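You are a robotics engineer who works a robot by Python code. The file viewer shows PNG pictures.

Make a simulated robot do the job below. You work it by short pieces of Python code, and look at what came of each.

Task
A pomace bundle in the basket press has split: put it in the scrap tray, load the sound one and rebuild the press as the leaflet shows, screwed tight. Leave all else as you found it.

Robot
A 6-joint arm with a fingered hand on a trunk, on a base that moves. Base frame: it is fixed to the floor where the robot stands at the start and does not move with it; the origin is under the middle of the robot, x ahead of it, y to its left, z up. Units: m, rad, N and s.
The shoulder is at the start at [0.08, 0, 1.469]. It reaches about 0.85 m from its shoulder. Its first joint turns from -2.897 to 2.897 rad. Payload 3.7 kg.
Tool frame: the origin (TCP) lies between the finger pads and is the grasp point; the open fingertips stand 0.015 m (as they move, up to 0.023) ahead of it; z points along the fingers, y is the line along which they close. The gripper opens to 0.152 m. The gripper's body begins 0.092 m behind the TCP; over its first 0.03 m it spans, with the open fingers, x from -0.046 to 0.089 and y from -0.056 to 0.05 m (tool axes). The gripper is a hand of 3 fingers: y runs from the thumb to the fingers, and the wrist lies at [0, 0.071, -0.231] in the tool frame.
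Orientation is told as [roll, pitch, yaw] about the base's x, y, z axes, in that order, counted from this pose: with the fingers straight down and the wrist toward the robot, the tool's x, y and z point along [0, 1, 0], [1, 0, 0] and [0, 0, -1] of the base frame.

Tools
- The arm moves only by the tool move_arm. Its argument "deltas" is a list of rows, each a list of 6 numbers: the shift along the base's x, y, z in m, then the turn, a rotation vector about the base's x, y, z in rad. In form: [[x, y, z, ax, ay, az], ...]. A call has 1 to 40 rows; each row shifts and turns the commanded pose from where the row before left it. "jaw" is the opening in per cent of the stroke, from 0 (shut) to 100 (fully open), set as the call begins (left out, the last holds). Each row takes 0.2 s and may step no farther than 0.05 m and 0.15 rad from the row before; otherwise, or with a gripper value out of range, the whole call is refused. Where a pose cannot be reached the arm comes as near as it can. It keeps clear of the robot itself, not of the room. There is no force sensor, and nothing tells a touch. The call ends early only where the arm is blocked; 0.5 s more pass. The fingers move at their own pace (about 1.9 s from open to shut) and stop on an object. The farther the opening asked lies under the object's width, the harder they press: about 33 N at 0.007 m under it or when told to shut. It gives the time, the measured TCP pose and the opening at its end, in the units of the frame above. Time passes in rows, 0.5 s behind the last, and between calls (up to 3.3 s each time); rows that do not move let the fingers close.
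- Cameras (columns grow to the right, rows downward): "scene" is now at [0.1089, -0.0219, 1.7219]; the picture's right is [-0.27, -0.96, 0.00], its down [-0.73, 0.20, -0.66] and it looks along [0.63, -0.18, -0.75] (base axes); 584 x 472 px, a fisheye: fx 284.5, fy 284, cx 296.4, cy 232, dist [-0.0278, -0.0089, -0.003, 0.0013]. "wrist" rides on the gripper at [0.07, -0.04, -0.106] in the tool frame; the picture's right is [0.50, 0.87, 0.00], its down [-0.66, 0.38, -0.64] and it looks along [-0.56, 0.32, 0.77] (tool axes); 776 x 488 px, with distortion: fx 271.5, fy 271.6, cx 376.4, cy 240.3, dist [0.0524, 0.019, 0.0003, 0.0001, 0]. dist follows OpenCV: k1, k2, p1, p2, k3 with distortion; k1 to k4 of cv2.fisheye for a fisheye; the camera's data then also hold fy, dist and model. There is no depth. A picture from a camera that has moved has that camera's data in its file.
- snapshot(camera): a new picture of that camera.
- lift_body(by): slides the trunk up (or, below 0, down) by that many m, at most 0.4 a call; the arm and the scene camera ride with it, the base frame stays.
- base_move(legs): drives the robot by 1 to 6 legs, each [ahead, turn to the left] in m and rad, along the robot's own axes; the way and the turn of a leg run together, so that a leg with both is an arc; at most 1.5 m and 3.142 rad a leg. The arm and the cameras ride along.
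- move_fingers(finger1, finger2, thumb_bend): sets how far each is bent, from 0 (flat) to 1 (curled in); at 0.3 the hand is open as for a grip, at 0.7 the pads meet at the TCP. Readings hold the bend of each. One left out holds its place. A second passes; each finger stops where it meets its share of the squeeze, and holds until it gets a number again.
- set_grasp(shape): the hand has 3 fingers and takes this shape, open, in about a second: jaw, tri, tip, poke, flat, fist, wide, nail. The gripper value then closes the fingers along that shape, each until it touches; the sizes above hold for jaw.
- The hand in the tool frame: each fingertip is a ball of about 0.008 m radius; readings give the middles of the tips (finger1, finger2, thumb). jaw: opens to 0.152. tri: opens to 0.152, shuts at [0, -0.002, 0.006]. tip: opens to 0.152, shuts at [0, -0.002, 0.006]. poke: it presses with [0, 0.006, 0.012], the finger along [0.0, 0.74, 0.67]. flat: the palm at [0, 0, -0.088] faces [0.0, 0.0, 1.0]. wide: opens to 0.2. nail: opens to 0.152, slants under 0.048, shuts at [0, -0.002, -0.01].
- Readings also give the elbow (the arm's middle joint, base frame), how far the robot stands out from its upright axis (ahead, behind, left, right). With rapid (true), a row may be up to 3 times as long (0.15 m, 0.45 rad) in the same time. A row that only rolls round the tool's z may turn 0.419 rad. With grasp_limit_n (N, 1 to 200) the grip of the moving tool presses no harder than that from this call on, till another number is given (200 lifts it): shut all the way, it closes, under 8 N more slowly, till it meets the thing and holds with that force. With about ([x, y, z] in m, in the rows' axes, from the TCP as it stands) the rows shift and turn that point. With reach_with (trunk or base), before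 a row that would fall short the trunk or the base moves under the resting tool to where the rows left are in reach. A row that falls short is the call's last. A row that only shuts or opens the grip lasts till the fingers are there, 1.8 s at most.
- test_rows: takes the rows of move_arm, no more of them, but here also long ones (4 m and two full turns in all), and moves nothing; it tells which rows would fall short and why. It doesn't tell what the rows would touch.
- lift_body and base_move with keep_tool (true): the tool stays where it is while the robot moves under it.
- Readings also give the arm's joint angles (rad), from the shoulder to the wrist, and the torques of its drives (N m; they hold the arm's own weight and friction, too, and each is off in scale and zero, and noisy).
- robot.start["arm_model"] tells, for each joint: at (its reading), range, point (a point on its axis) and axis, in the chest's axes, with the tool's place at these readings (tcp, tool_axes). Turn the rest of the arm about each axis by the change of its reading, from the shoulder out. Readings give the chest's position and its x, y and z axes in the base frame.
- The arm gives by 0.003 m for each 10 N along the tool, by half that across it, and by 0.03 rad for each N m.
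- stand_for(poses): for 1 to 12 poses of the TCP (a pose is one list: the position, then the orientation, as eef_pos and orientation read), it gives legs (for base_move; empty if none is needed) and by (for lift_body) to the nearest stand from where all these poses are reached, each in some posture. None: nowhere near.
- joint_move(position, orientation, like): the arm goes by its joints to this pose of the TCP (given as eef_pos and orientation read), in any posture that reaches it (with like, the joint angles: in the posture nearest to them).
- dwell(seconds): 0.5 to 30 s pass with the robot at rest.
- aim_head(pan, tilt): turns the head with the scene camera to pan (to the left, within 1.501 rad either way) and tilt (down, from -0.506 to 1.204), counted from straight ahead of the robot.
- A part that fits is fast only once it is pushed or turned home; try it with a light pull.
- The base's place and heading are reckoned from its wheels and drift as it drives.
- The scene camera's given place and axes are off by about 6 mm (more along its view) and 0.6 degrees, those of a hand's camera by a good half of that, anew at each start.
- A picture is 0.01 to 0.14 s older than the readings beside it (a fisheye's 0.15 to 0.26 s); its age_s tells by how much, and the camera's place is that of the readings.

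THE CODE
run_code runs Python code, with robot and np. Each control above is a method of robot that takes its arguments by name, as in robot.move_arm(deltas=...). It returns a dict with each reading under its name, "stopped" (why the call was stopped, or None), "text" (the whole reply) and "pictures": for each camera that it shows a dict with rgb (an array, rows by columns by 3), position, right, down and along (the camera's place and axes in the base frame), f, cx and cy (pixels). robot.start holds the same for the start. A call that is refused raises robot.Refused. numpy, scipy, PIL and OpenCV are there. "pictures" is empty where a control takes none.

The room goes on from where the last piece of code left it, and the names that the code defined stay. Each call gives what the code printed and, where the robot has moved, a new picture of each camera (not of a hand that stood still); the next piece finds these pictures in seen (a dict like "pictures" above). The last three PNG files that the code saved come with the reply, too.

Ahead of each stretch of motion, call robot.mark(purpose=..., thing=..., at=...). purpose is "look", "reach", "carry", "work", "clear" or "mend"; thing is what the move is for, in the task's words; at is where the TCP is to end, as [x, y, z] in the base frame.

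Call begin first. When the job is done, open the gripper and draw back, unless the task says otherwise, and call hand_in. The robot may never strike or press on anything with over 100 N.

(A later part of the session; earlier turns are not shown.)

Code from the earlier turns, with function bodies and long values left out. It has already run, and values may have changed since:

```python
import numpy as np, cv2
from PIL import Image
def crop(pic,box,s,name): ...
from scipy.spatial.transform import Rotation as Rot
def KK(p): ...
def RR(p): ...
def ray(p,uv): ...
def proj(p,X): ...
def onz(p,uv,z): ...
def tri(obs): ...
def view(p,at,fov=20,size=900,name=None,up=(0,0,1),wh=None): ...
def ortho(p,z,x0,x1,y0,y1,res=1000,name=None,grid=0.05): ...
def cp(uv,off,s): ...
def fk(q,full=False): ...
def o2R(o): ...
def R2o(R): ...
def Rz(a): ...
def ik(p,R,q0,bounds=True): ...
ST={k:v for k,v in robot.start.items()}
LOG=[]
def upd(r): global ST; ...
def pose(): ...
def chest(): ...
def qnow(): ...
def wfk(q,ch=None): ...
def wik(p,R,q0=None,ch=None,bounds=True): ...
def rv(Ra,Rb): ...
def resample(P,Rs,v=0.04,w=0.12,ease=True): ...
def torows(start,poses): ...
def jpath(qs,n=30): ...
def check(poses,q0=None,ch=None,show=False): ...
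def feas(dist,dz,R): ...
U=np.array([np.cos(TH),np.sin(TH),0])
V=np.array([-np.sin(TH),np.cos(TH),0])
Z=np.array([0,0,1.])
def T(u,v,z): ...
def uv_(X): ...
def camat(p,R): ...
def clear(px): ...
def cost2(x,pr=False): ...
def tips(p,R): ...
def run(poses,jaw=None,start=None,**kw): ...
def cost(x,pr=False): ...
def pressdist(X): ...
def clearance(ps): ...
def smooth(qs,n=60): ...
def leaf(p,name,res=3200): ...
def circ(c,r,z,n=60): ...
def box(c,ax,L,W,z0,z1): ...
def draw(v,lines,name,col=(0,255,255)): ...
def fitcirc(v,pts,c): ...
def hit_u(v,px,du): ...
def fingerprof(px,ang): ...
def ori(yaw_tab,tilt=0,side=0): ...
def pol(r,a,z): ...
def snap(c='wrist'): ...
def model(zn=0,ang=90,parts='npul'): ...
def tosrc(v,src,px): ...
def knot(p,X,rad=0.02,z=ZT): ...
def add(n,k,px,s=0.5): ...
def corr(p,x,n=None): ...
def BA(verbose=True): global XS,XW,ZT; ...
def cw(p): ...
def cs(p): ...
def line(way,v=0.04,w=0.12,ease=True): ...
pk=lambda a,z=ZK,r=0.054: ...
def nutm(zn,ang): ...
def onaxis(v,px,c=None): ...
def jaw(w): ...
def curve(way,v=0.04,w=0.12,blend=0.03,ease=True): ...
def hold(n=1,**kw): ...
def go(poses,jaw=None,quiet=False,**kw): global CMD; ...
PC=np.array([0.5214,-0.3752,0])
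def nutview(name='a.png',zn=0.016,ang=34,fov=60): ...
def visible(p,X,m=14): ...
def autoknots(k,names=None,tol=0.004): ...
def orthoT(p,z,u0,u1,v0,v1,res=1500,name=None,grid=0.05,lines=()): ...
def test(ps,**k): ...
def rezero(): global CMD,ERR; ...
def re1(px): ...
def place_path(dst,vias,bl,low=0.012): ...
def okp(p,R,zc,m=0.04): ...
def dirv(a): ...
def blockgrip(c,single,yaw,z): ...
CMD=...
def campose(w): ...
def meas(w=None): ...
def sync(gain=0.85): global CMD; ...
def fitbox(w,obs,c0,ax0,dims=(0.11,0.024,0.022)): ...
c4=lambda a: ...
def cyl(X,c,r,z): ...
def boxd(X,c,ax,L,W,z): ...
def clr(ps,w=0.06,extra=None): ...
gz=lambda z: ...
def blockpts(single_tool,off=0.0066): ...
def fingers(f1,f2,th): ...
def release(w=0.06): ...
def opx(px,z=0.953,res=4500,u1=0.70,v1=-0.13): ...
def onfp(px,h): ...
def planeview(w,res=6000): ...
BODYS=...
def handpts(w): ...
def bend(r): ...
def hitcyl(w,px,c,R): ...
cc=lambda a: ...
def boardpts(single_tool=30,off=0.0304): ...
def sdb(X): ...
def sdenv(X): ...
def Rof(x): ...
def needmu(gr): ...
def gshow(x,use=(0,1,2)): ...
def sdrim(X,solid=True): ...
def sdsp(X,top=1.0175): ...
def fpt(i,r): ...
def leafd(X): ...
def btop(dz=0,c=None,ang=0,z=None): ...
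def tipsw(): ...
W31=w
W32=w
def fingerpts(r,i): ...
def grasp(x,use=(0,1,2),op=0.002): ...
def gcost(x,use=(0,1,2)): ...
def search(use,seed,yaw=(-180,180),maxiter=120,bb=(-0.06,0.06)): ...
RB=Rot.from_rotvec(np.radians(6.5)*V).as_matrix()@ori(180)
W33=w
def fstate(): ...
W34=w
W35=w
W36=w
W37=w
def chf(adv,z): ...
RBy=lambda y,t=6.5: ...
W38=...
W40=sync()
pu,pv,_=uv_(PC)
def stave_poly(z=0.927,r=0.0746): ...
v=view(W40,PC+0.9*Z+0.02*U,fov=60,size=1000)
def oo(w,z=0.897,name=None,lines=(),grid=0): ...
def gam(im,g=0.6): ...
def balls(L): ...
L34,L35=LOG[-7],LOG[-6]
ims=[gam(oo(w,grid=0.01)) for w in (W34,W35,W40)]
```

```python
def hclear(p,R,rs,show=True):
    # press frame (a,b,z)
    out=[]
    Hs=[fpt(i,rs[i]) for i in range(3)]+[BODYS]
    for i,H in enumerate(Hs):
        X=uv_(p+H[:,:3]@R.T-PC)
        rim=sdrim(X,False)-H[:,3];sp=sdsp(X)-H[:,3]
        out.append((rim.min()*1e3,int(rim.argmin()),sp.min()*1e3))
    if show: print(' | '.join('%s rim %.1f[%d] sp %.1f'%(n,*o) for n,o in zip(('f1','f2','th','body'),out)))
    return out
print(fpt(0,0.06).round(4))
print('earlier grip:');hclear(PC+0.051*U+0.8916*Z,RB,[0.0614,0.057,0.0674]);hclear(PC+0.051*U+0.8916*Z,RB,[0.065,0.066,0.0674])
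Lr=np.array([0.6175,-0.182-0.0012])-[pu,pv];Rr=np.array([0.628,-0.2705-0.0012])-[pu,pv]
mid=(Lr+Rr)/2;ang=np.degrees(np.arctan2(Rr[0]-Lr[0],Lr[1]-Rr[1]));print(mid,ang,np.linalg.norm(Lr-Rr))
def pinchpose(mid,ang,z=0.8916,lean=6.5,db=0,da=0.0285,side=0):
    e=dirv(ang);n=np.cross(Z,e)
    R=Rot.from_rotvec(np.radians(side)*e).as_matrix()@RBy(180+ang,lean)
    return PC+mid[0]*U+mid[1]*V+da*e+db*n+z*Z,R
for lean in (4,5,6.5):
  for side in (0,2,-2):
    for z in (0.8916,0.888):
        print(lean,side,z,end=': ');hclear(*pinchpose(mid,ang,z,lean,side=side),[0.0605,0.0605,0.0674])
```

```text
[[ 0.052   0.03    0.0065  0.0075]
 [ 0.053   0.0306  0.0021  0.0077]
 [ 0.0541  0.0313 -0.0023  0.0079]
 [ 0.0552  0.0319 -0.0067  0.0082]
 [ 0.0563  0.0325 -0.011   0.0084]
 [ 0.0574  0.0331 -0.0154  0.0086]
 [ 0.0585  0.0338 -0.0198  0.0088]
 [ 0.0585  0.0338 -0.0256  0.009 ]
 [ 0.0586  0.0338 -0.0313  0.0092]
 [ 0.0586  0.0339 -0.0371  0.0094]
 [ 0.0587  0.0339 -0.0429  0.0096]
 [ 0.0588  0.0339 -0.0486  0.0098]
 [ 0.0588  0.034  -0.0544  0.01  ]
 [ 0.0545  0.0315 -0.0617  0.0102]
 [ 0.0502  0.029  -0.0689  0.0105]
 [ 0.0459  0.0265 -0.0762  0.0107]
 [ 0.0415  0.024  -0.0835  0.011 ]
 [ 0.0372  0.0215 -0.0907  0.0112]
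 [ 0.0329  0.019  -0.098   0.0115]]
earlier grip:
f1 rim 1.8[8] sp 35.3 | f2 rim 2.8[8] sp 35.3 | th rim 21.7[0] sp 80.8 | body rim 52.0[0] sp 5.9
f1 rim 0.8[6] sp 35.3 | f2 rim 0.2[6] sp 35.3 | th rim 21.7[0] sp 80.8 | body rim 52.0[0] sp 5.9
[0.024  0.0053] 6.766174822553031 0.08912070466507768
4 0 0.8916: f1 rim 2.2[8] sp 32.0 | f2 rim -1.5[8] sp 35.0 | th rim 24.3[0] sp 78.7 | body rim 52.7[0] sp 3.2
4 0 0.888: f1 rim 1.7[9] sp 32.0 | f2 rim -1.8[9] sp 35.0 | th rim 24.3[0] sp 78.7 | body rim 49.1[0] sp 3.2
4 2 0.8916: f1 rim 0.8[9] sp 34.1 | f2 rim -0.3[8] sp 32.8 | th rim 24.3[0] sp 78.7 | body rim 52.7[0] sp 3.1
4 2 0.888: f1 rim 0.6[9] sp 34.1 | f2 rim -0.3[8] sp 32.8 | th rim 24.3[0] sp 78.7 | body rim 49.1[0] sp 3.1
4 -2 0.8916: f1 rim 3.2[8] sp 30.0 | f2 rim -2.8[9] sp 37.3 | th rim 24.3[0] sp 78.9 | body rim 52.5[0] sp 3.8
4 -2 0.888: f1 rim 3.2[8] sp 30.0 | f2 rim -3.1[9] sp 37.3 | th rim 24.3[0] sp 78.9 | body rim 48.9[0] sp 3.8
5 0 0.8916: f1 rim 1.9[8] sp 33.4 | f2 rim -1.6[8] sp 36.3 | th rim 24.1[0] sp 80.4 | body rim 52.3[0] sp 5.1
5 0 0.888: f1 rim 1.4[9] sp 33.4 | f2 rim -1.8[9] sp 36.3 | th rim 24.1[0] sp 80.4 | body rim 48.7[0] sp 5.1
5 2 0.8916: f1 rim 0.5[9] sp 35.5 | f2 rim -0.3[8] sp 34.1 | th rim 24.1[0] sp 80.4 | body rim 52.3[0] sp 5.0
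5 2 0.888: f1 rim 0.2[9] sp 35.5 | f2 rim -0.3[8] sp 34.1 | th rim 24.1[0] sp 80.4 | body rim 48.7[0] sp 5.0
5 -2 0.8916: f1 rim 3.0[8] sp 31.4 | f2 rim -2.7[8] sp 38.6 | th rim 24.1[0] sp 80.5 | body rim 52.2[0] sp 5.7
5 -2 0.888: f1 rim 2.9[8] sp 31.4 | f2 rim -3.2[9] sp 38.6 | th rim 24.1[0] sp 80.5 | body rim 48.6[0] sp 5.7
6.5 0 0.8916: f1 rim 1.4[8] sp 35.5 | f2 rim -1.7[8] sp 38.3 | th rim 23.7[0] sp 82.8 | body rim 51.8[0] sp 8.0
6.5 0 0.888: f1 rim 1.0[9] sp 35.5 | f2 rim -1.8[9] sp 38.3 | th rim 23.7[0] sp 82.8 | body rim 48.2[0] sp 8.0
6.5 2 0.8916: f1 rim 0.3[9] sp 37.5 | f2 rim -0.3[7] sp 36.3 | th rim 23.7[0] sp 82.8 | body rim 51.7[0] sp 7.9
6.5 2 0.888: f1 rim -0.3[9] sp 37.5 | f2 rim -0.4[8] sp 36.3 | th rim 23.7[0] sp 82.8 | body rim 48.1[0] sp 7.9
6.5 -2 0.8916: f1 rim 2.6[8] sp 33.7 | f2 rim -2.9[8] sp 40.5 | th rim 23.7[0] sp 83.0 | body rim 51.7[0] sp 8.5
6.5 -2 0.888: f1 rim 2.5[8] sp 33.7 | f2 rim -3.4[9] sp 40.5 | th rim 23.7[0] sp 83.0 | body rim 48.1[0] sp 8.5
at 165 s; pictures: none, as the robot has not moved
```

```python
from scipy.optimize import least_squares,minimize
FD=[np.array([np.sin(np.radians(60)),0.5,0]),np.array([-np.sin(np.radians(60)),0.5,0]),np.array([0,-1.,0])]
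def pinch2(mid,ang,x,zb=0.888,half=0.0515,ina=0.0017):
    "x=(dyaw,lean,side): pose that puts the balls of f1,f2 at the ridges"
    e=dirv(ang);n=np.cross(Z,e);c=PC+mid[0]*U+mid[1]*V-ina*e+zb*Z
    R=Rot.from_rotvec(np.radians(x[2])*e).as_matrix()@Rot.from_rotvec(np.radians(x[1])*n).as_matrix()@ori(180+ang+x[0])
    def res(y):
        b1=y[:3]+R@fpt(0,y[3])[0,:3];b2=y[:3]+R@fpt(1,y[4])[0,:3]
        d1=b1-(c-half*n);d2=b2-(c+half*n)
        return np.r_[d1[:2],d2[:2],d1[2]+d2[2]]
    y=least_squares(res,np.r_[c+0.03*e,0.06,0.06],x_scale=0.01,diff_step=1e-4).x
    return y[:3],R,y[3:]
def pc(x,show=False,**k):
    p,R,rs=pinch2(mid,ang,x,**k)
    o=hclear(p,R,[rs[0]+0.001,rs[1]+0.001,0.0674],show)
    m=[min(o[0][0],o[1][0]),o[3][2]-2.5]
    for dz in (0,0.01,0.02,0.03,0.04):
        o2=hclear(p+dz*Z,R,[rs[0]+0.004,rs[1]+0.004,0.0674],show);m.append(min(o2[0][0],o2[1][0])+1)
    if show: print(np.round(x,1),uv_(p-PC).round(4),rs.round(4),'ball z',[(p+R@fpt(i,rs[i])[0,:3])[2].round(4) for i in (0,1)])
    return -min(m)+0.02*abs(x[2])+0.01*abs(x[0])
for x0 in ([0,5,1],[3,5,0],[-3,5,2]):
    s=minimize(pc,x0,method='Nelder-Mead',options=dict(initial_simplex=np.array(x0)+np.vstack([np.zeros(3),2*np.eye(3)]),xatol=0.05,fatol=0.01));print(s.fun);pc(s.x,True)
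```

```text
-3.605469314745541
f1 rim 3.9[8] sp 35.8 | f2 rim 4.1[9] sp 34.7 | th rim 22.5[0] sp 81.2 | body rim 51.2[25] sp 6.4
f1 rim 3.5[7] sp 35.8 | f2 rim 2.9[6] sp 34.7 | th rim 22.5[0] sp 81.2 | body rim 51.2[25] sp 6.4
f1 rim 4.2[6] sp 35.8 | f2 rim 2.9[6] sp 34.7 | th rim 22.5[0] sp 81.2 | body rim 61.2[25] sp 6.4
f1 rim 6.1[4] sp 35.8 | f2 rim 3.5[5] sp 34.7 | th rim 22.5[0] sp 81.2 | body rim 71.2[25] sp 7.6
f1 rim 7.9[1] sp 36.7 | f2 rim 3.6[0] sp 34.7 | th rim 22.5[0] sp 81.2 | body rim 81.2[25] sp 12.3
f1 rim 10.2[0] sp 38.1 | f2 rim 3.6[0] sp 34.9 | th rim 22.5[0] sp 81.6 | body rim 91.2[25] sp 19.3
[-16.1   9.1  -6.3] [ 0.0474 -0.0235  0.8946] [0.0288 0.0862] ball z [np.float64(0.8937), np.float64(0.8823)]
0.0776852088711766
f1 rim -0.0[9] sp 35.0 | f2 rim 0.6[6] sp 30.8 | th rim 24.3[0] sp 78.0 | body rim 53.8[0] sp 2.5
f1 rim -0.7[9] sp 35.0 | f2 rim -1.0[6] sp 30.8 | th rim 24.3[0] sp 78.0 | body rim 53.8[0] sp 2.5
f1 rim 0.2[7] sp 35.0 | f2 rim -0.9[6] sp 30.8 | th rim 24.3[0] sp 78.0 | body rim 63.7[0] sp 2.5
f1 rim 1.9[6] sp 35.0 | f2 rim 1.0[4] sp 30.8 | th rim 24.3[0] sp 78.0 | body rim 73.7[0] sp 3.1
f1 rim 4.2[3] sp 35.0 | f2 rim 2.9[2] sp 31.2 | th rim 24.3[0] sp 78.0 | body rim 83.7[0] sp 7.7
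f1 rim 6.6[1] sp 36.2 | f2 rim 4.8[0] sp 32.7 | th rim 24.3[0] sp 78.6 | body rim 93.6[0] sp 15.0
[0.  3.6 3.2] [0.0523 0.0084 0.8926] [0.0596 0.0595] ball z [np.float64(0.8851), np.float64(0.8909)]
-2.2111935427441614
f1 rim 2.4[8] sp 34.1 | f2 rim 2.4[9] sp 34.9 | th rim 23.3[0] sp 80.1 | body rim 52.7[25] sp 4.9
f1 rim 1.9[8] sp 34.1 | f2 rim 1.9[6] sp 34.9 | th rim 23.3[0] sp 80.1 | body rim 52.7[25] sp 4.9
f1 rim 2.7[6] sp 34.1 | f2 rim 1.9[6] sp 34.9 | th rim 23.3[0] sp 80.1 | body rim 62.7[25] sp 4.9
f1 rim 4.6[4] sp 34.1 | f2 rim 2.2[5] sp 34.9 | th rim 23.3[0] sp 80.1 | body rim 72.7[25] sp 5.7
f1 rim 6.7[2] sp 34.7 | f2 rim 2.8[3] sp 35.0 | th rim 23.3[0] sp 80.1 | body rim 82.7[25] sp 10.1
f1 rim 8.9[0] sp 36.1 | f2 rim 3.6[1] sp 35.5 | th rim 23.3[0] sp 80.5 | body rim 92.7[25] sp 17.1
[-9.2  6.1 -4. ] [ 0.0516 -0.0102  0.8929] [0.0423 0.0754] ball z [np.float64(0.8916), np.float64(0.8844)]
at 165 s; pictures: none, as the robot has not moved
```

```python
def pinch2(mid,ang,x,zb=0.887,half=0.0515,ina=0.0017):
    e=dirv(ang);n=np.cross(Z,e);c=PC+mid[0]*U+mid[1]*V-ina*e+zb*Z
    R=Rot.from_rotvec(np.radians(x[2])*e).as_matrix()@Rot.from_rotvec(np.radians(x[1])*n).as_matrix()@ori(180+ang+x[0])
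    def res(y):
        b1=y[:3]+R@fpt(0,y[3])[0,:3];b2=y[:3]+R@fpt(1,y[4])[0,:3]
        d1=b1-(c-half*n);d2=b2-(c+half*n)
        return np.r_[d1[:2],d2[:2],d1[2]+d2[2]]
    y=least_squares(res,np.r_[c+0.03*e,0.06,0.06],x_scale=0.01,diff_step=1e-4).x
    zs=[(y[:3]+R@fpt(i,y[3+i])[0,:3])[2] for i in (0,1)]
    return y[:3]+(zb-max(zs))*Z,R,y[3:]
for dy in (0,-2,-4,-6,-8,-10,-13):
    best=None
    for lean in (3,4,5,6,7,8,9):
        for side in (-3,-2,-1,0,1,2,3):
            c=pc([dy,lean,side])
            if best is None or c<best[0]: best=(c,[dy,lean,side])
    p,R,rs=pinch2(mid,ang,best[1]);print(round(best[0],2),best[1],uv_(p-PC).round(4),rs.round(4),[(p+R@fpt(i,rs[i])[0,:3])[2].round(4) for i in (0,1)]);hclear(p,R,[rs[0]+0.001,rs[1]+0.001,0.067]);hclear(p,R,[rs[0]+0.004,rs[1]+0.004,0.067])
```

```text
0.25 [0, 4, 3] [0.0523 0.0084 0.8887] [0.0595 0.0595] [np.float64(0.8816), np.float64(0.887)]
f1 rim -0.2[9] sp 35.3 | f2 rim 0.5[6] sp 31.5 | th rim 23.8[0] sp 78.7 | body rim 49.7[0] sp 3.3
f1 rim -1.0[9] sp 35.3 | f2 rim -1.1[6] sp 31.5 | th rim 23.8[0] sp 78.7 | body rim 49.7[0] sp 3.3
0.18 [-2, 4, 2] [0.0526 0.0043 0.8895] [0.0559 0.0631] [np.float64(0.8834), np.float64(0.887)]
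f1 rim -0.1[9] sp 35.5 | f2 rim 0.8[6] sp 31.4 | th rim 23.7[0] sp 78.7 | body rim 50.7[0] sp 3.3
f1 rim -0.9[9] sp 35.5 | f2 rim -0.7[6] sp 31.4 | th rim 23.7[0] sp 78.7 | body rim 50.7[0] sp 3.3
-0.68 [-4, 5, 0] [0.0527 0.0003 0.8909] [0.0521 0.0665] [np.float64(0.887), np.float64(0.887)]
f1 rim 0.7[9] sp 35.6 | f2 rim 0.9[6] sp 33.6 | th rim 23.4[0] sp 80.1 | body rim 51.8[0] sp 4.7
f1 rim 0.2[8] sp 35.6 | f2 rim -0.2[6] sp 33.6 | th rim 23.4[0] sp 80.1 | body rim 51.8[0] sp 4.7
-1.24 [-6, 5, -2] [ 0.0525 -0.0037  0.8896] [0.0484 0.07  ] [np.float64(0.887), np.float64(0.8834)]
f1 rim 1.6[9] sp 34.1 | f2 rim 1.5[6] sp 34.0 | th rim 23.3[0] sp 79.4 | body rim 50.5[0] sp 4.0
f1 rim 1.1[8] sp 34.1 | f2 rim 0.3[6] sp 34.0 | th rim 23.3[0] sp 79.4 | body rim 50.5[0] sp 4.0
-1.39 [-8, 6, -3] [ 0.052  -0.0077  0.8887] [0.0446 0.0733] [np.float64(0.887), np.float64(0.8816)]
f1 rim 1.5[9] sp 34.9 | f2 rim 2.2[9] sp 34.8 | th rim 23.0[0] sp 80.5 | body rim 49.1[25] sp 5.3
f1 rim 1.2[9] sp 34.9 | f2 rim 1.4[6] sp 34.8 | th rim 23.0[0] sp 80.5 | body rim 49.1[25] sp 5.3
-1.12 [-10, 6, -3] [ 0.0512 -0.0118  0.8891] [0.0407 0.0766] [np.float64(0.887), np.float64(0.8816)]
f1 rim 1.3[9] sp 35.6 | f2 rim 3.4[9] sp 33.2 | th rim 22.8[0] sp 79.9 | body rim 49.4[25] sp 4.6
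f1 rim 0.9[9] sp 35.6 | f2 rim 2.9[6] sp 33.2 | th rim 22.8[0] sp 79.9 | body rim 49.4[25] sp 4.6
-1.13 [-13, 6, -3] [ 0.0495 -0.0178  0.8896] [0.0348 0.0812] [np.float64(0.887), np.float64(0.8816)]
f1 rim 1.4[9] sp 36.8 | f2 rim 5.4[6] sp 30.6 | th rim 22.5[0] sp 79.0 | body rim 50.0[25] sp 3.8
f1 rim 0.3[9] sp 36.8 | f2 rim 3.6[0] sp 30.6 | th rim 22.5[0] sp 79.0 | body rim 50.0[25] sp 3.8
at 165 s; pictures: none, as the robot has not moved
```

```python
XP=[-4,5,0]
pG,RG_,rsG=pinch2(mid,ang,XP)
hov=(pG+0.062*Z+0.003*U,RG_)
ps=curve([CMD,(pG+0.135*Z+0.018*U,RG_),hov],v=0.035,w=0.1,blend=0.05)
test(ps)
for p,R in ps: 
    o=hclear(p,R,[0.09,0.085,0.08] if p[2]>1.04 else [0.07,0.07,0.07],False);print(uv_(p-PC).round(3),'rim %.0f sp %.0f'%(min(x[0] for x in o),min(x[2] for x in o)))
```

```text
7 rows; every row is in reach | q end [ 0.08  0.6   0.    1.27  0.27 -1.33  2.67] ikerr 0.0000 margin 0.178
[0.096 0.095 1.06 ] rim 123 sp 62
[0.089 0.067 1.05 ] rim 114 sp 49
[0.081 0.039 1.04 ] rim 103 sp 45
[0.073 0.015 1.024] rim 85 sp 49
[0.065 0.001 0.998] rim 60 sp 50
[0.059 0.    0.968] rim 31 sp 47
[0.056 0.    0.953] rim 16 sp 36
at 165 s; pictures: scene, wrist
```

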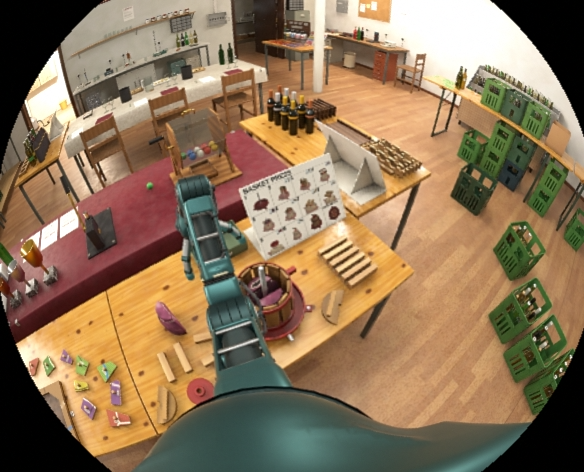

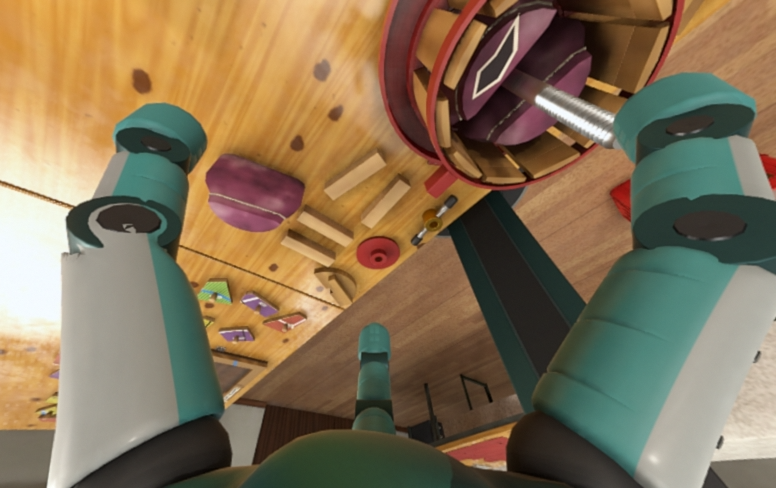

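```python
robot.mark(purpose='mend',thing='split pomace bundle',at=pG.round(4).tolist())
go(ps,jaw=jaw(0.123))
fingers(bend(0.056),bend(0.0705),bend(0.067))
W41=sync()
Image.fromarray(gam(oo(W41,grid=0.01))).save('a.png')
v=view(W41,PC+0.9*Z+0.02*U,fov=75,size=1000)
draw(v,[stave_poly(),circ(PC,0.087,0.925),btop(ang=180),np.array([PC+0.8*Z,PC+1.0173*Z])],'b.png')
print(uv_(CMD[0]-PC),tipsw())
```

```text
t 167.1 uv [ 0.6548 -0.2325  0.9543] err mm [ 0.3 -0.2  1.4] mrad [-4.  6.  6.] w 0.1226 q [0.08, 0.606, 0.0, 1.274, 0.267, -1.332, 2.667] chest 1.404 tq [0.06, 14.9, 0.45, 3.89, 0.22, 0.56, -0.04]
t 167.9 tips r [0.0584 0.0696 0.0672] z [0.0064 0.0055 0.0052] bend [0.44, 0.37, 0.38] w 0.0941
[0.0563 0.0002 0.9538] [[ 0.0297 -0.0521  0.9506]
 [ 0.018   0.0586  0.9507]
 [ 0.1227  0.0038  0.9428]]
at 168 s; pictures: scene, wrist, a.png, b.png
```

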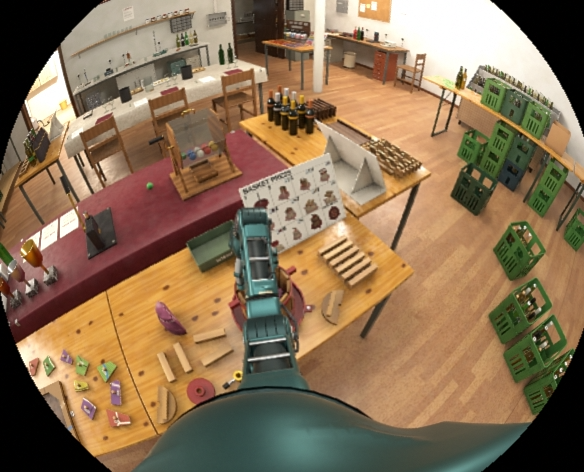

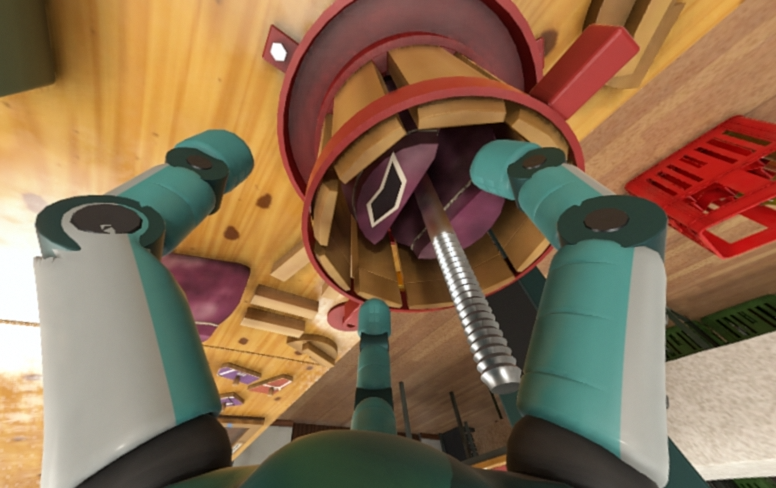

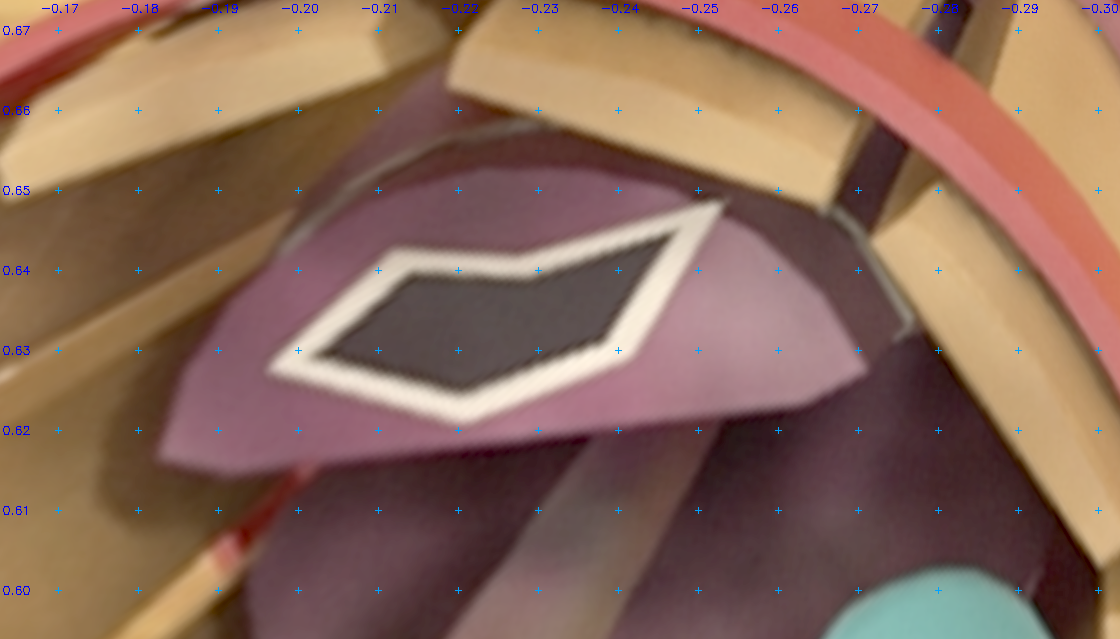

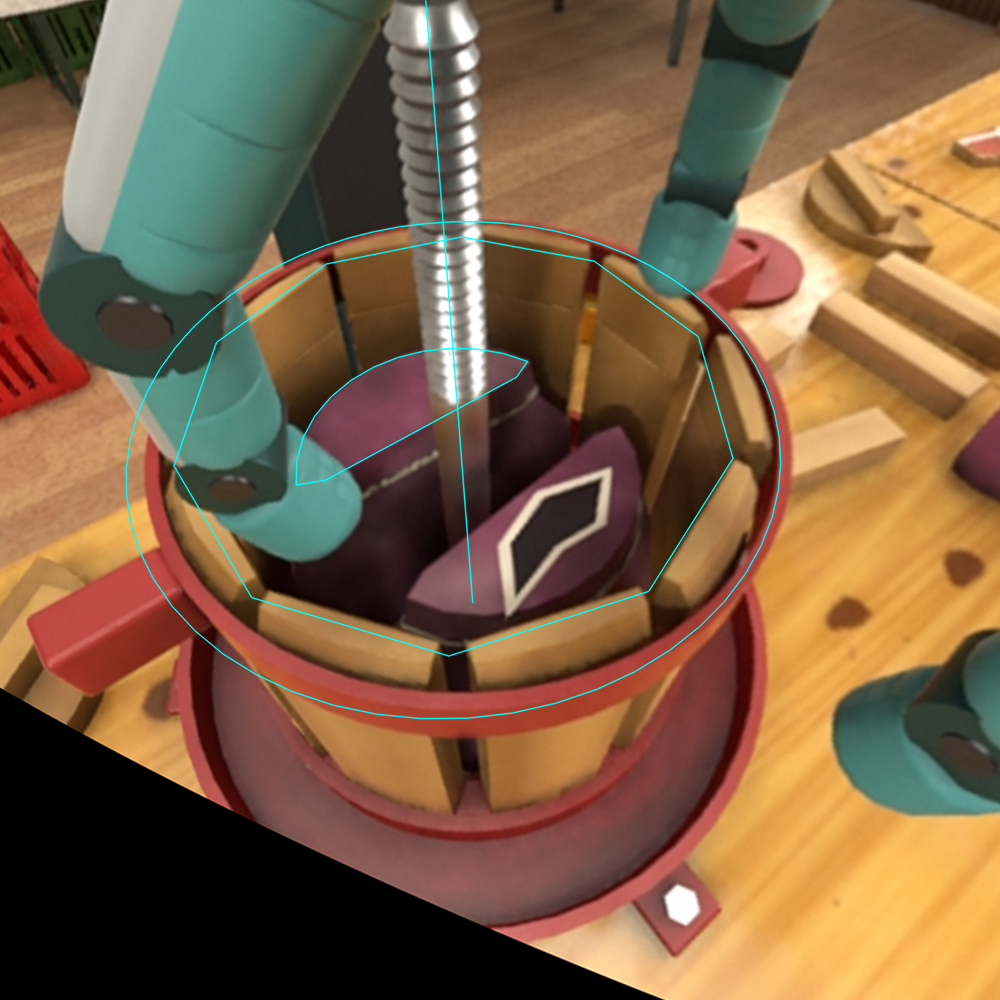

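```python
ims=[gam(orthoT(w,0.927,pu-0.1,pu+0.1,pv-0.1,pv+0.1,res=4000,grid=0,lines=[stave_poly(),circ(PC,0.087,0.927)]),0.8) for w in (W41,W31)]
Image.fromarray(np.hstack(ims)).save('a.png');print(uv_(W31['position']-PC))
```

```text
[ 0.1005 -0.0699  0.9988]
at 168 s; pictures: a.png
```

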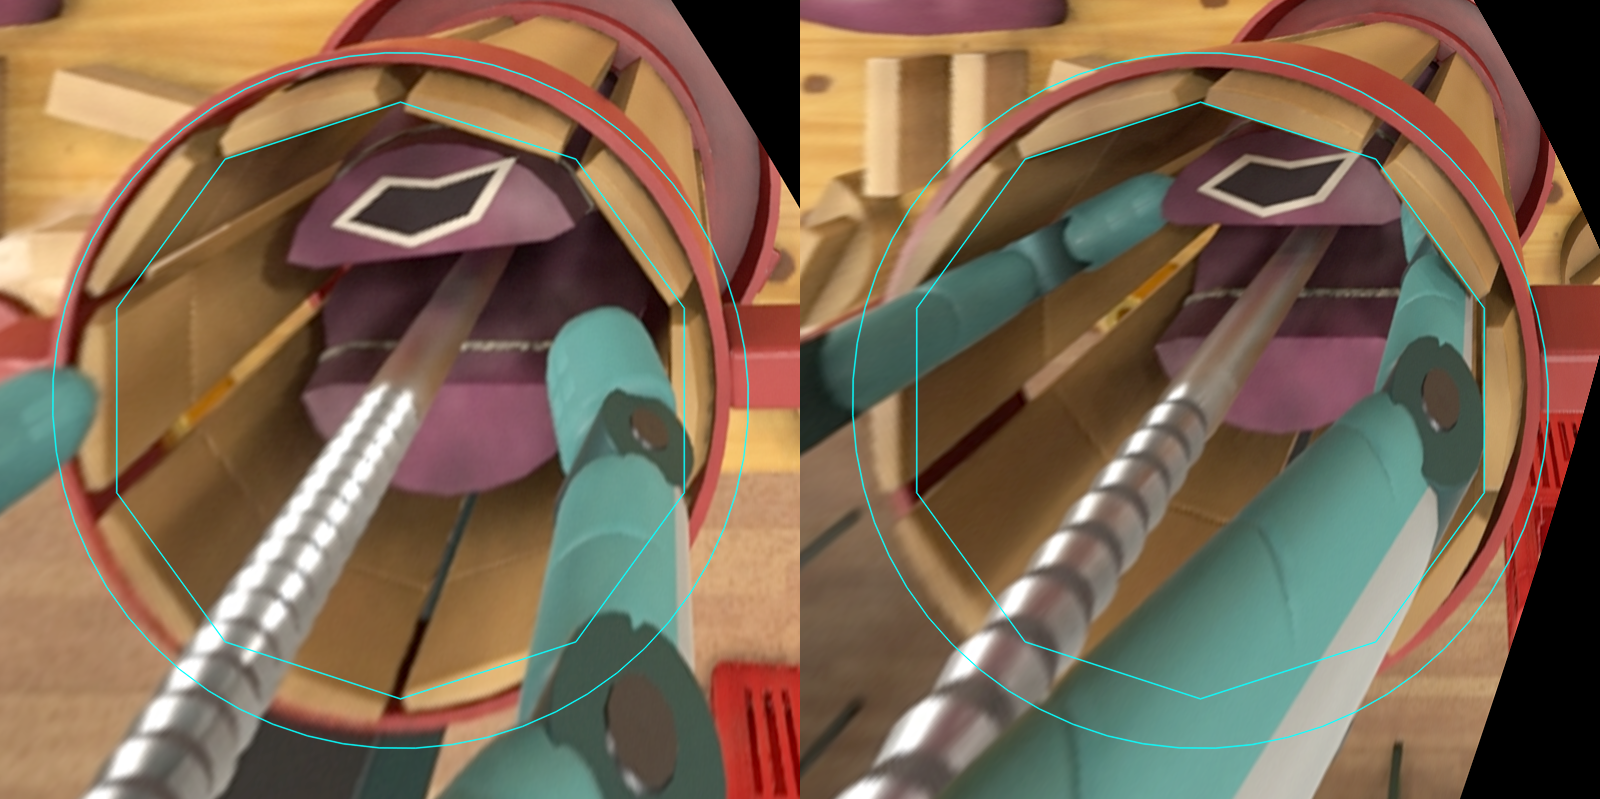

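```python
BOFF=np.array([-0.0005,0.0027,0])
def hclear(p,R,rs,show=True):
    out=[]
    Hs=[fpt(i,rs[i]) for i in range(3)]+[BODYS]
    for i,H in enumerate(Hs):
        X=uv_(p+H[:,:3]@R.T-PC)
        rim=sdrim(X-BOFF,False)-H[:,3];sp=sdsp(X)-H[:,3]
        out.append((rim.min()*1e3,int(rim.argmin()),sp.min()*1e3))
    if show: print(' | '.join('%s rim %.1f[%d] sp %.1f'%(n,*o) for n,o in zip(('f1','f2','th','body'),out)))
    return out
mid=np.array([0.0234,0.0056]);ang=7.0
for x in ([-3,5,0],[-3,5,-0.7],[-3,5,-1.5],[-2.5,5,-1],[-3.5,5,-1],[-3,4.3,-1]):
    p,R,rs=pinch2(mid,ang,x);print(x,uv_(p-PC).round(4),rs.round(4),[(p+R@fpt(i,rs[i])[0,:3])[2].round(4) for i in (0,1)]);hclear(p,R,[rs[0]+0.001,rs[1]+0.001,0.067]);hclear(p,R,[0.0584,0.0696,0.067]);hclear(p+0.015*Z,R,[0.0584,0.0696,0.067])
```

```text
[-3, 5, 0] [0.0521 0.0029 0.8909] [0.054  0.0648] [np.float64(0.887), np.float64(0.887)]
f1 rim -0.8[9] sp 34.4 | f2 rim 2.5[8] sp 34.0 | th rim 23.2[0] sp 79.6 | body rim 51.8[0] sp 4.2
f1 rim -1.7[8] sp 34.4 | f2 rim 1.1[6] sp 34.0 | th rim 23.2[0] sp 79.6 | body rim 51.8[0] sp 4.2
f1 rim -0.5[6] sp 34.4 | f2 rim 1.4[6] sp 34.0 | th rim 23.2[0] sp 79.6 | body rim 66.7[0] sp 4.2
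[-3, 5, -0.7] [0.0521 0.0029 0.8904] [0.054  0.0648] [np.float64(0.887), np.float64(0.8857)]
f1 rim -0.4[8] sp 33.6 | f2 rim 2.1[8] sp 34.7 | th rim 23.2[0] sp 79.5 | body rim 51.2[0] sp 4.2
f1 rim -1.3[8] sp 33.6 | f2 rim 0.8[6] sp 34.7 | th rim 23.2[0] sp 79.5 | body rim 51.2[0] sp 4.2
f1 rim -0.2[6] sp 33.6 | f2 rim 0.9[6] sp 34.7 | th rim 23.2[0] sp 79.5 | body rim 66.2[0] sp 4.2
[-3, 5, -1.5] [0.0521 0.003  0.8897] [0.054  0.0648] [np.float64(0.887), np.float64(0.8843)]
f1 rim 0.1[8] sp 32.6 | f2 rim 1.5[9] sp 35.6 | th rim 23.3[0] sp 79.5 | body rim 50.5[0] sp 4.2
f1 rim -0.8[8] sp 32.6 | f2 rim 0.4[6] sp 35.6 | th rim 23.3[0] sp 79.5 | body rim 50.5[0] sp 4.2
f1 rim 0.1[6] sp 32.6 | f2 rim 0.4[6] sp 35.6 | th rim 23.3[0] sp 79.5 | body rim 65.5[0] sp 4.2
[-2.5, 5, -1] [0.0521 0.004  0.8901] [0.0549 0.0639] [np.float64(0.887), np.float64(0.8852)]
f1 rim -0.1[8] sp 33.0 | f2 rim 1.6[8] sp 35.4 | th rim 23.2[0] sp 79.6 | body rim 50.9[0] sp 4.3
f1 rim -0.8[8] sp 33.0 | f2 rim -0.0[6] sp 35.4 | th rim 23.2[0] sp 79.6 | body rim 50.9[0] sp 4.3
f1 rim 0.2[6] sp 33.0 | f2 rim -0.0[6] sp 35.4 | th rim 23.2[0] sp 79.6 | body rim 65.8[0] sp 4.3
[-3.5, 5, -1] [0.0521 0.0019 0.8901] [0.0531 0.0657] [np.float64(0.887), np.float64(0.8852)]
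f1 rim -0.3[8] sp 33.5 | f2 rim 2.3[8] sp 34.7 | th rim 23.2[0] sp 79.4 | body rim 51.0[0] sp 4.1
f1 rim -1.5[8] sp 33.5 | f2 rim 1.3[6] sp 34.7 | th rim 23.2[0] sp 79.4 | body rim 51.0[0] sp 4.1
f1 rim -0.4[6] sp 33.5 | f2 rim 1.4[6] sp 34.7 | th rim 23.2[0] sp 79.4 | body rim 65.9[0] sp 4.1
[-3, 4.3, -1] [0.0521 0.0029 0.8905] [0.054  0.0648] [np.float64(0.887), np.float64(0.8852)]
f1 rim -0.0[8] sp 32.3 | f2 rim 1.9[8] sp 34.0 | th rim 23.3[0] sp 78.3 | body rim 51.6[0] sp 2.8
f1 rim -0.9[8] sp 32.3 | f2 rim 0.7[6] sp 34.0 | th rim 23.3[0] sp 78.3 | body rim 51.6[0] sp 2.8
f1 rim 0.0[6] sp 32.3 | f2 rim 0.7[6] sp 34.0 | th rim 23.3[0] sp 78.3 | body rim 66.5[0] sp 2.8
at 168 s; pictures: none, as the robot has not moved
```

```python
pG,RG_,rsG=pinch2(mid,ang,[-3,5,-1])
ps=curve([CMD,(pG+0.045*Z,RG_),(pG+0.012*Z,RG_)],v=0.016,w=0.05,blend=0.008)+[(pG+0.005*Z,RG_),(pG,RG_)]
go(ps)
W42=sync()
print(uv_(CMD[0]-PC).round(4),uv_(pG-PC).round(4),np.degrees(rv(CMD[1],RG_)).round(2));fstate()
Image.fromarray(gam(oo(W42,grid=0.01,lines=[circ(x,0.008,0.897) for x in (CMD[0]+np.array(ST['fingertips'])@CMD[1].T)[:2]]))).save('a.png')
Image.fromarray(gam(cv2.resize(W42['rgb'],None,fx=1.7,fy=1.7,interpolation=cv2.INTER_CUBIC),0.7)).save('b.png')
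```

```text
t 169.8 uv [ 0.6505 -0.2299  0.8897] err mm [-0.4  0.  -0.4] mrad [ 2. -4. -9.] w 0.0924 q [0.079, 0.567, 0.0, 1.101, 0.29, -1.121, 2.595] chest 1.404 tq [-0.63, 14.33, 0.44, 3.48, 0.19, 0.58, -0.02]
[0.0528 0.0023 0.8893] [0.0521 0.0029 0.8901] [-0.13  0.23  0.43]
t 169.8 r [0.0555 0.0696 0.0672] z [0.0063 0.0055 0.0052] [0.45, 0.37, 0.4] tq [-0.63, 14.33, 0.44, 3.48, 0.19, 0.58, -0.02]
[[0.028, -0.0476, 0.8862], [0.014, 0.0602, 0.8856]]
at 170 s; pictures: scene, wrist, a.png, b.png
```

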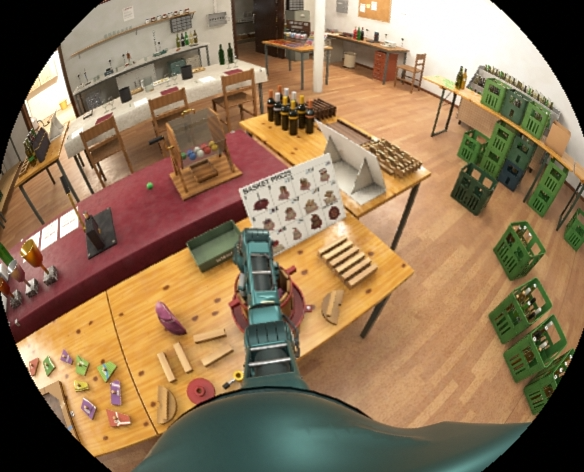

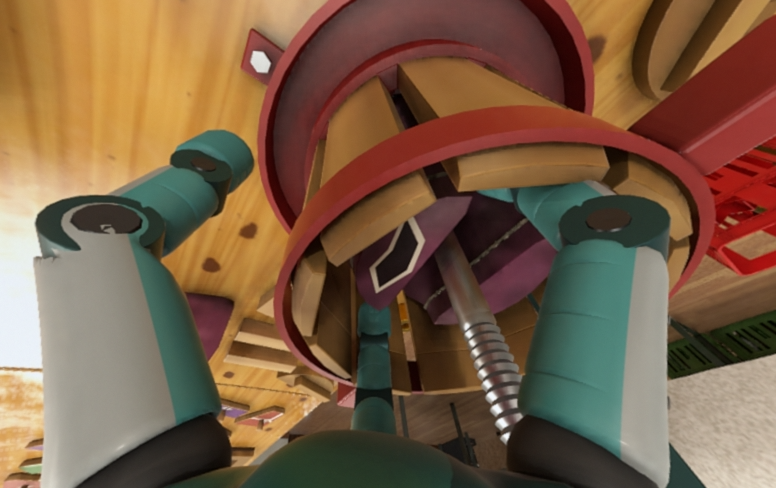

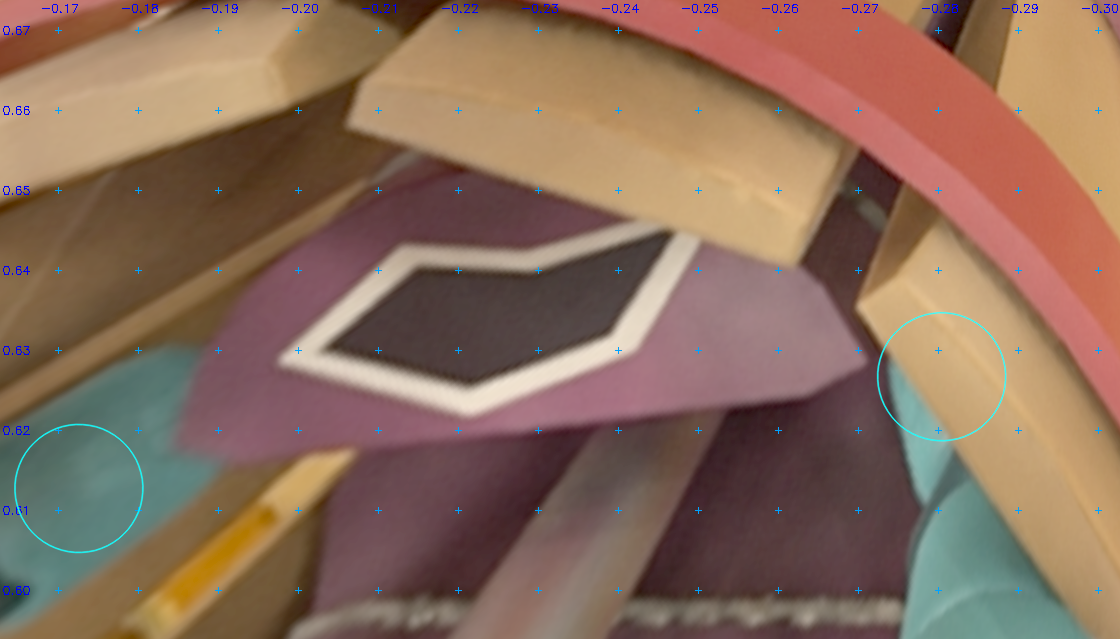

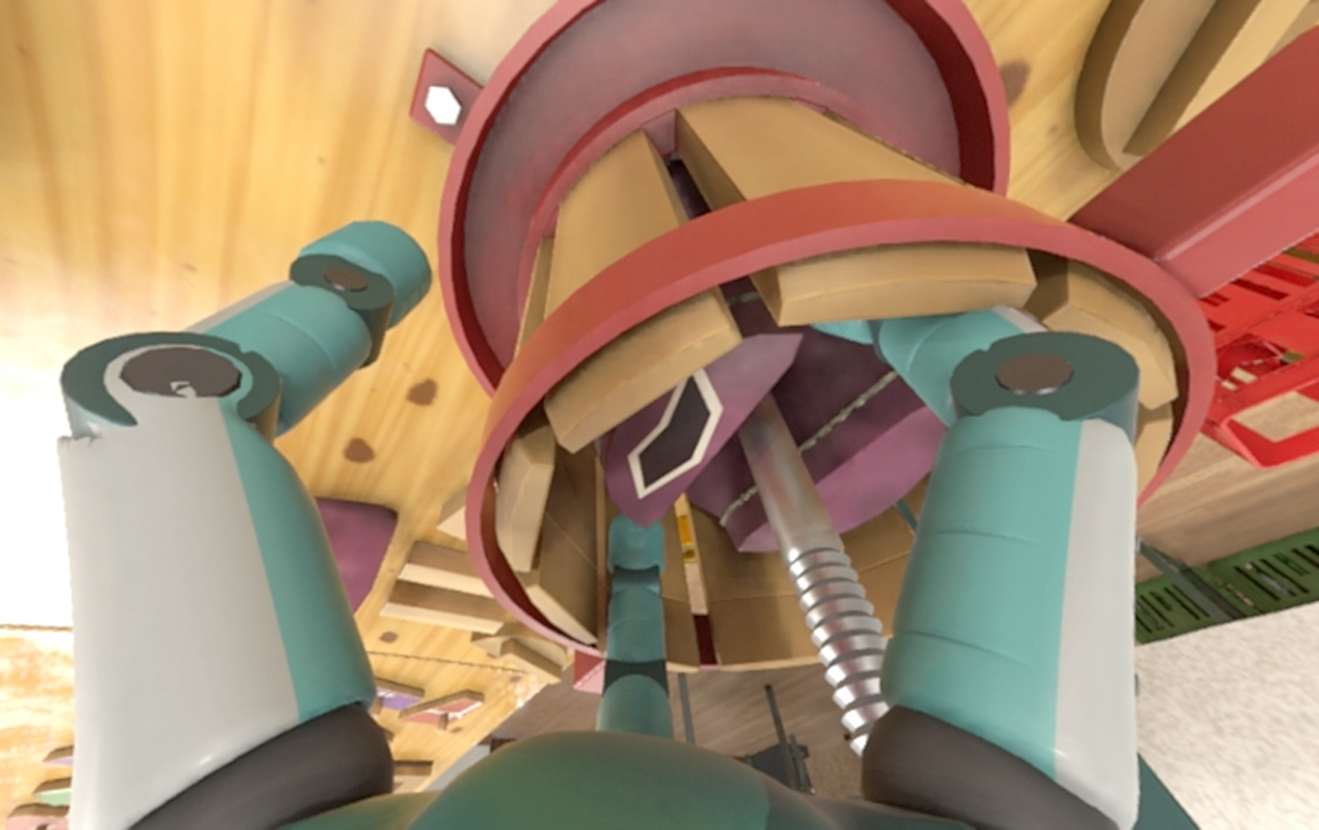

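```python
r=upd(robot.move_fingers(finger1=bend(0.040),finger2=bend(0.051)));fstate()
W43=sync();print(uv_(CMD[0]-PC).round(4))
t=np.array(ST['fingertips']);rr=np.hypot(t[:,0],t[:,1])
if rr[0]>0.047 and rr[1]>0.058:
    robot.mark(purpose='carry',thing='split pomace bundle',at=(pG+0.062*Z).round(4).tolist())
    p0,R0_=CMD
    ps=[(p0+dz*Z,R0_) for dz in (0.002,0.005,0.010,0.016,0.023,0.030,0.037,0.044,0.051,0.057,0.061,0.063)]
    go(ps);fstate()
W44=sync();print(uv_(CMD[0]-PC).round(4),tipsw())
Image.fromarray(gam(cv2.resize(W43['rgb'],None,fx=1.7,fy=1.7,interpolation=cv2.INTER_CUBIC),0.7)).save('a.png')
Image.fromarray(gam(cv2.resize(W44['rgb'],None,fx=1.7,fy=1.7,interpolation=cv2.INTER_CUBIC),0.7)).save('b.png')
```

```text
t 170.9 r [0.05   0.058  0.0683] z [0.0066 0.0068 0.006 ] [0.48, 0.44, 0.41] tq [1.43, 16.12, 0.56, 3.79, -1.02, 1.49, -0.72]
[[0.03, -0.0425, 0.8856], [0.02, 0.0503, 0.884]]
[0.0516 0.0044 0.8918]
t 173.6 uv [ 0.6515 -0.2319  0.9521] err mm [ 0.2 -3.7 -2.7] mrad [-10.  -1.   7.] w 0.0755 q [0.079, 0.583, 0.0, 1.314, 0.265, -1.34, 2.655] chest 1.402 tq [-0.07, 15.17, 0.62, 3.65, 0.22, 0.42, 0.02]
t 173.6 r [0.0358 0.0337 0.0683] z [0.0054 0.0055 0.006 ] [0.56, 0.56, 0.41] tq [-0.07, 15.17, 0.62, 3.65, 0.22, 0.42, 0.02]
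[[0.0345, -0.0274, 0.9515], [0.0329, 0.0326, 0.9503]]
[0.0524 0.0016 0.9524] [[ 0.0355 -0.0302  0.9492]
 [ 0.0336  0.0297  0.9476]
 [ 0.1199  0.0058  0.9407]]
at 174 s; pictures: scene, wrist, a.png, b.png
```

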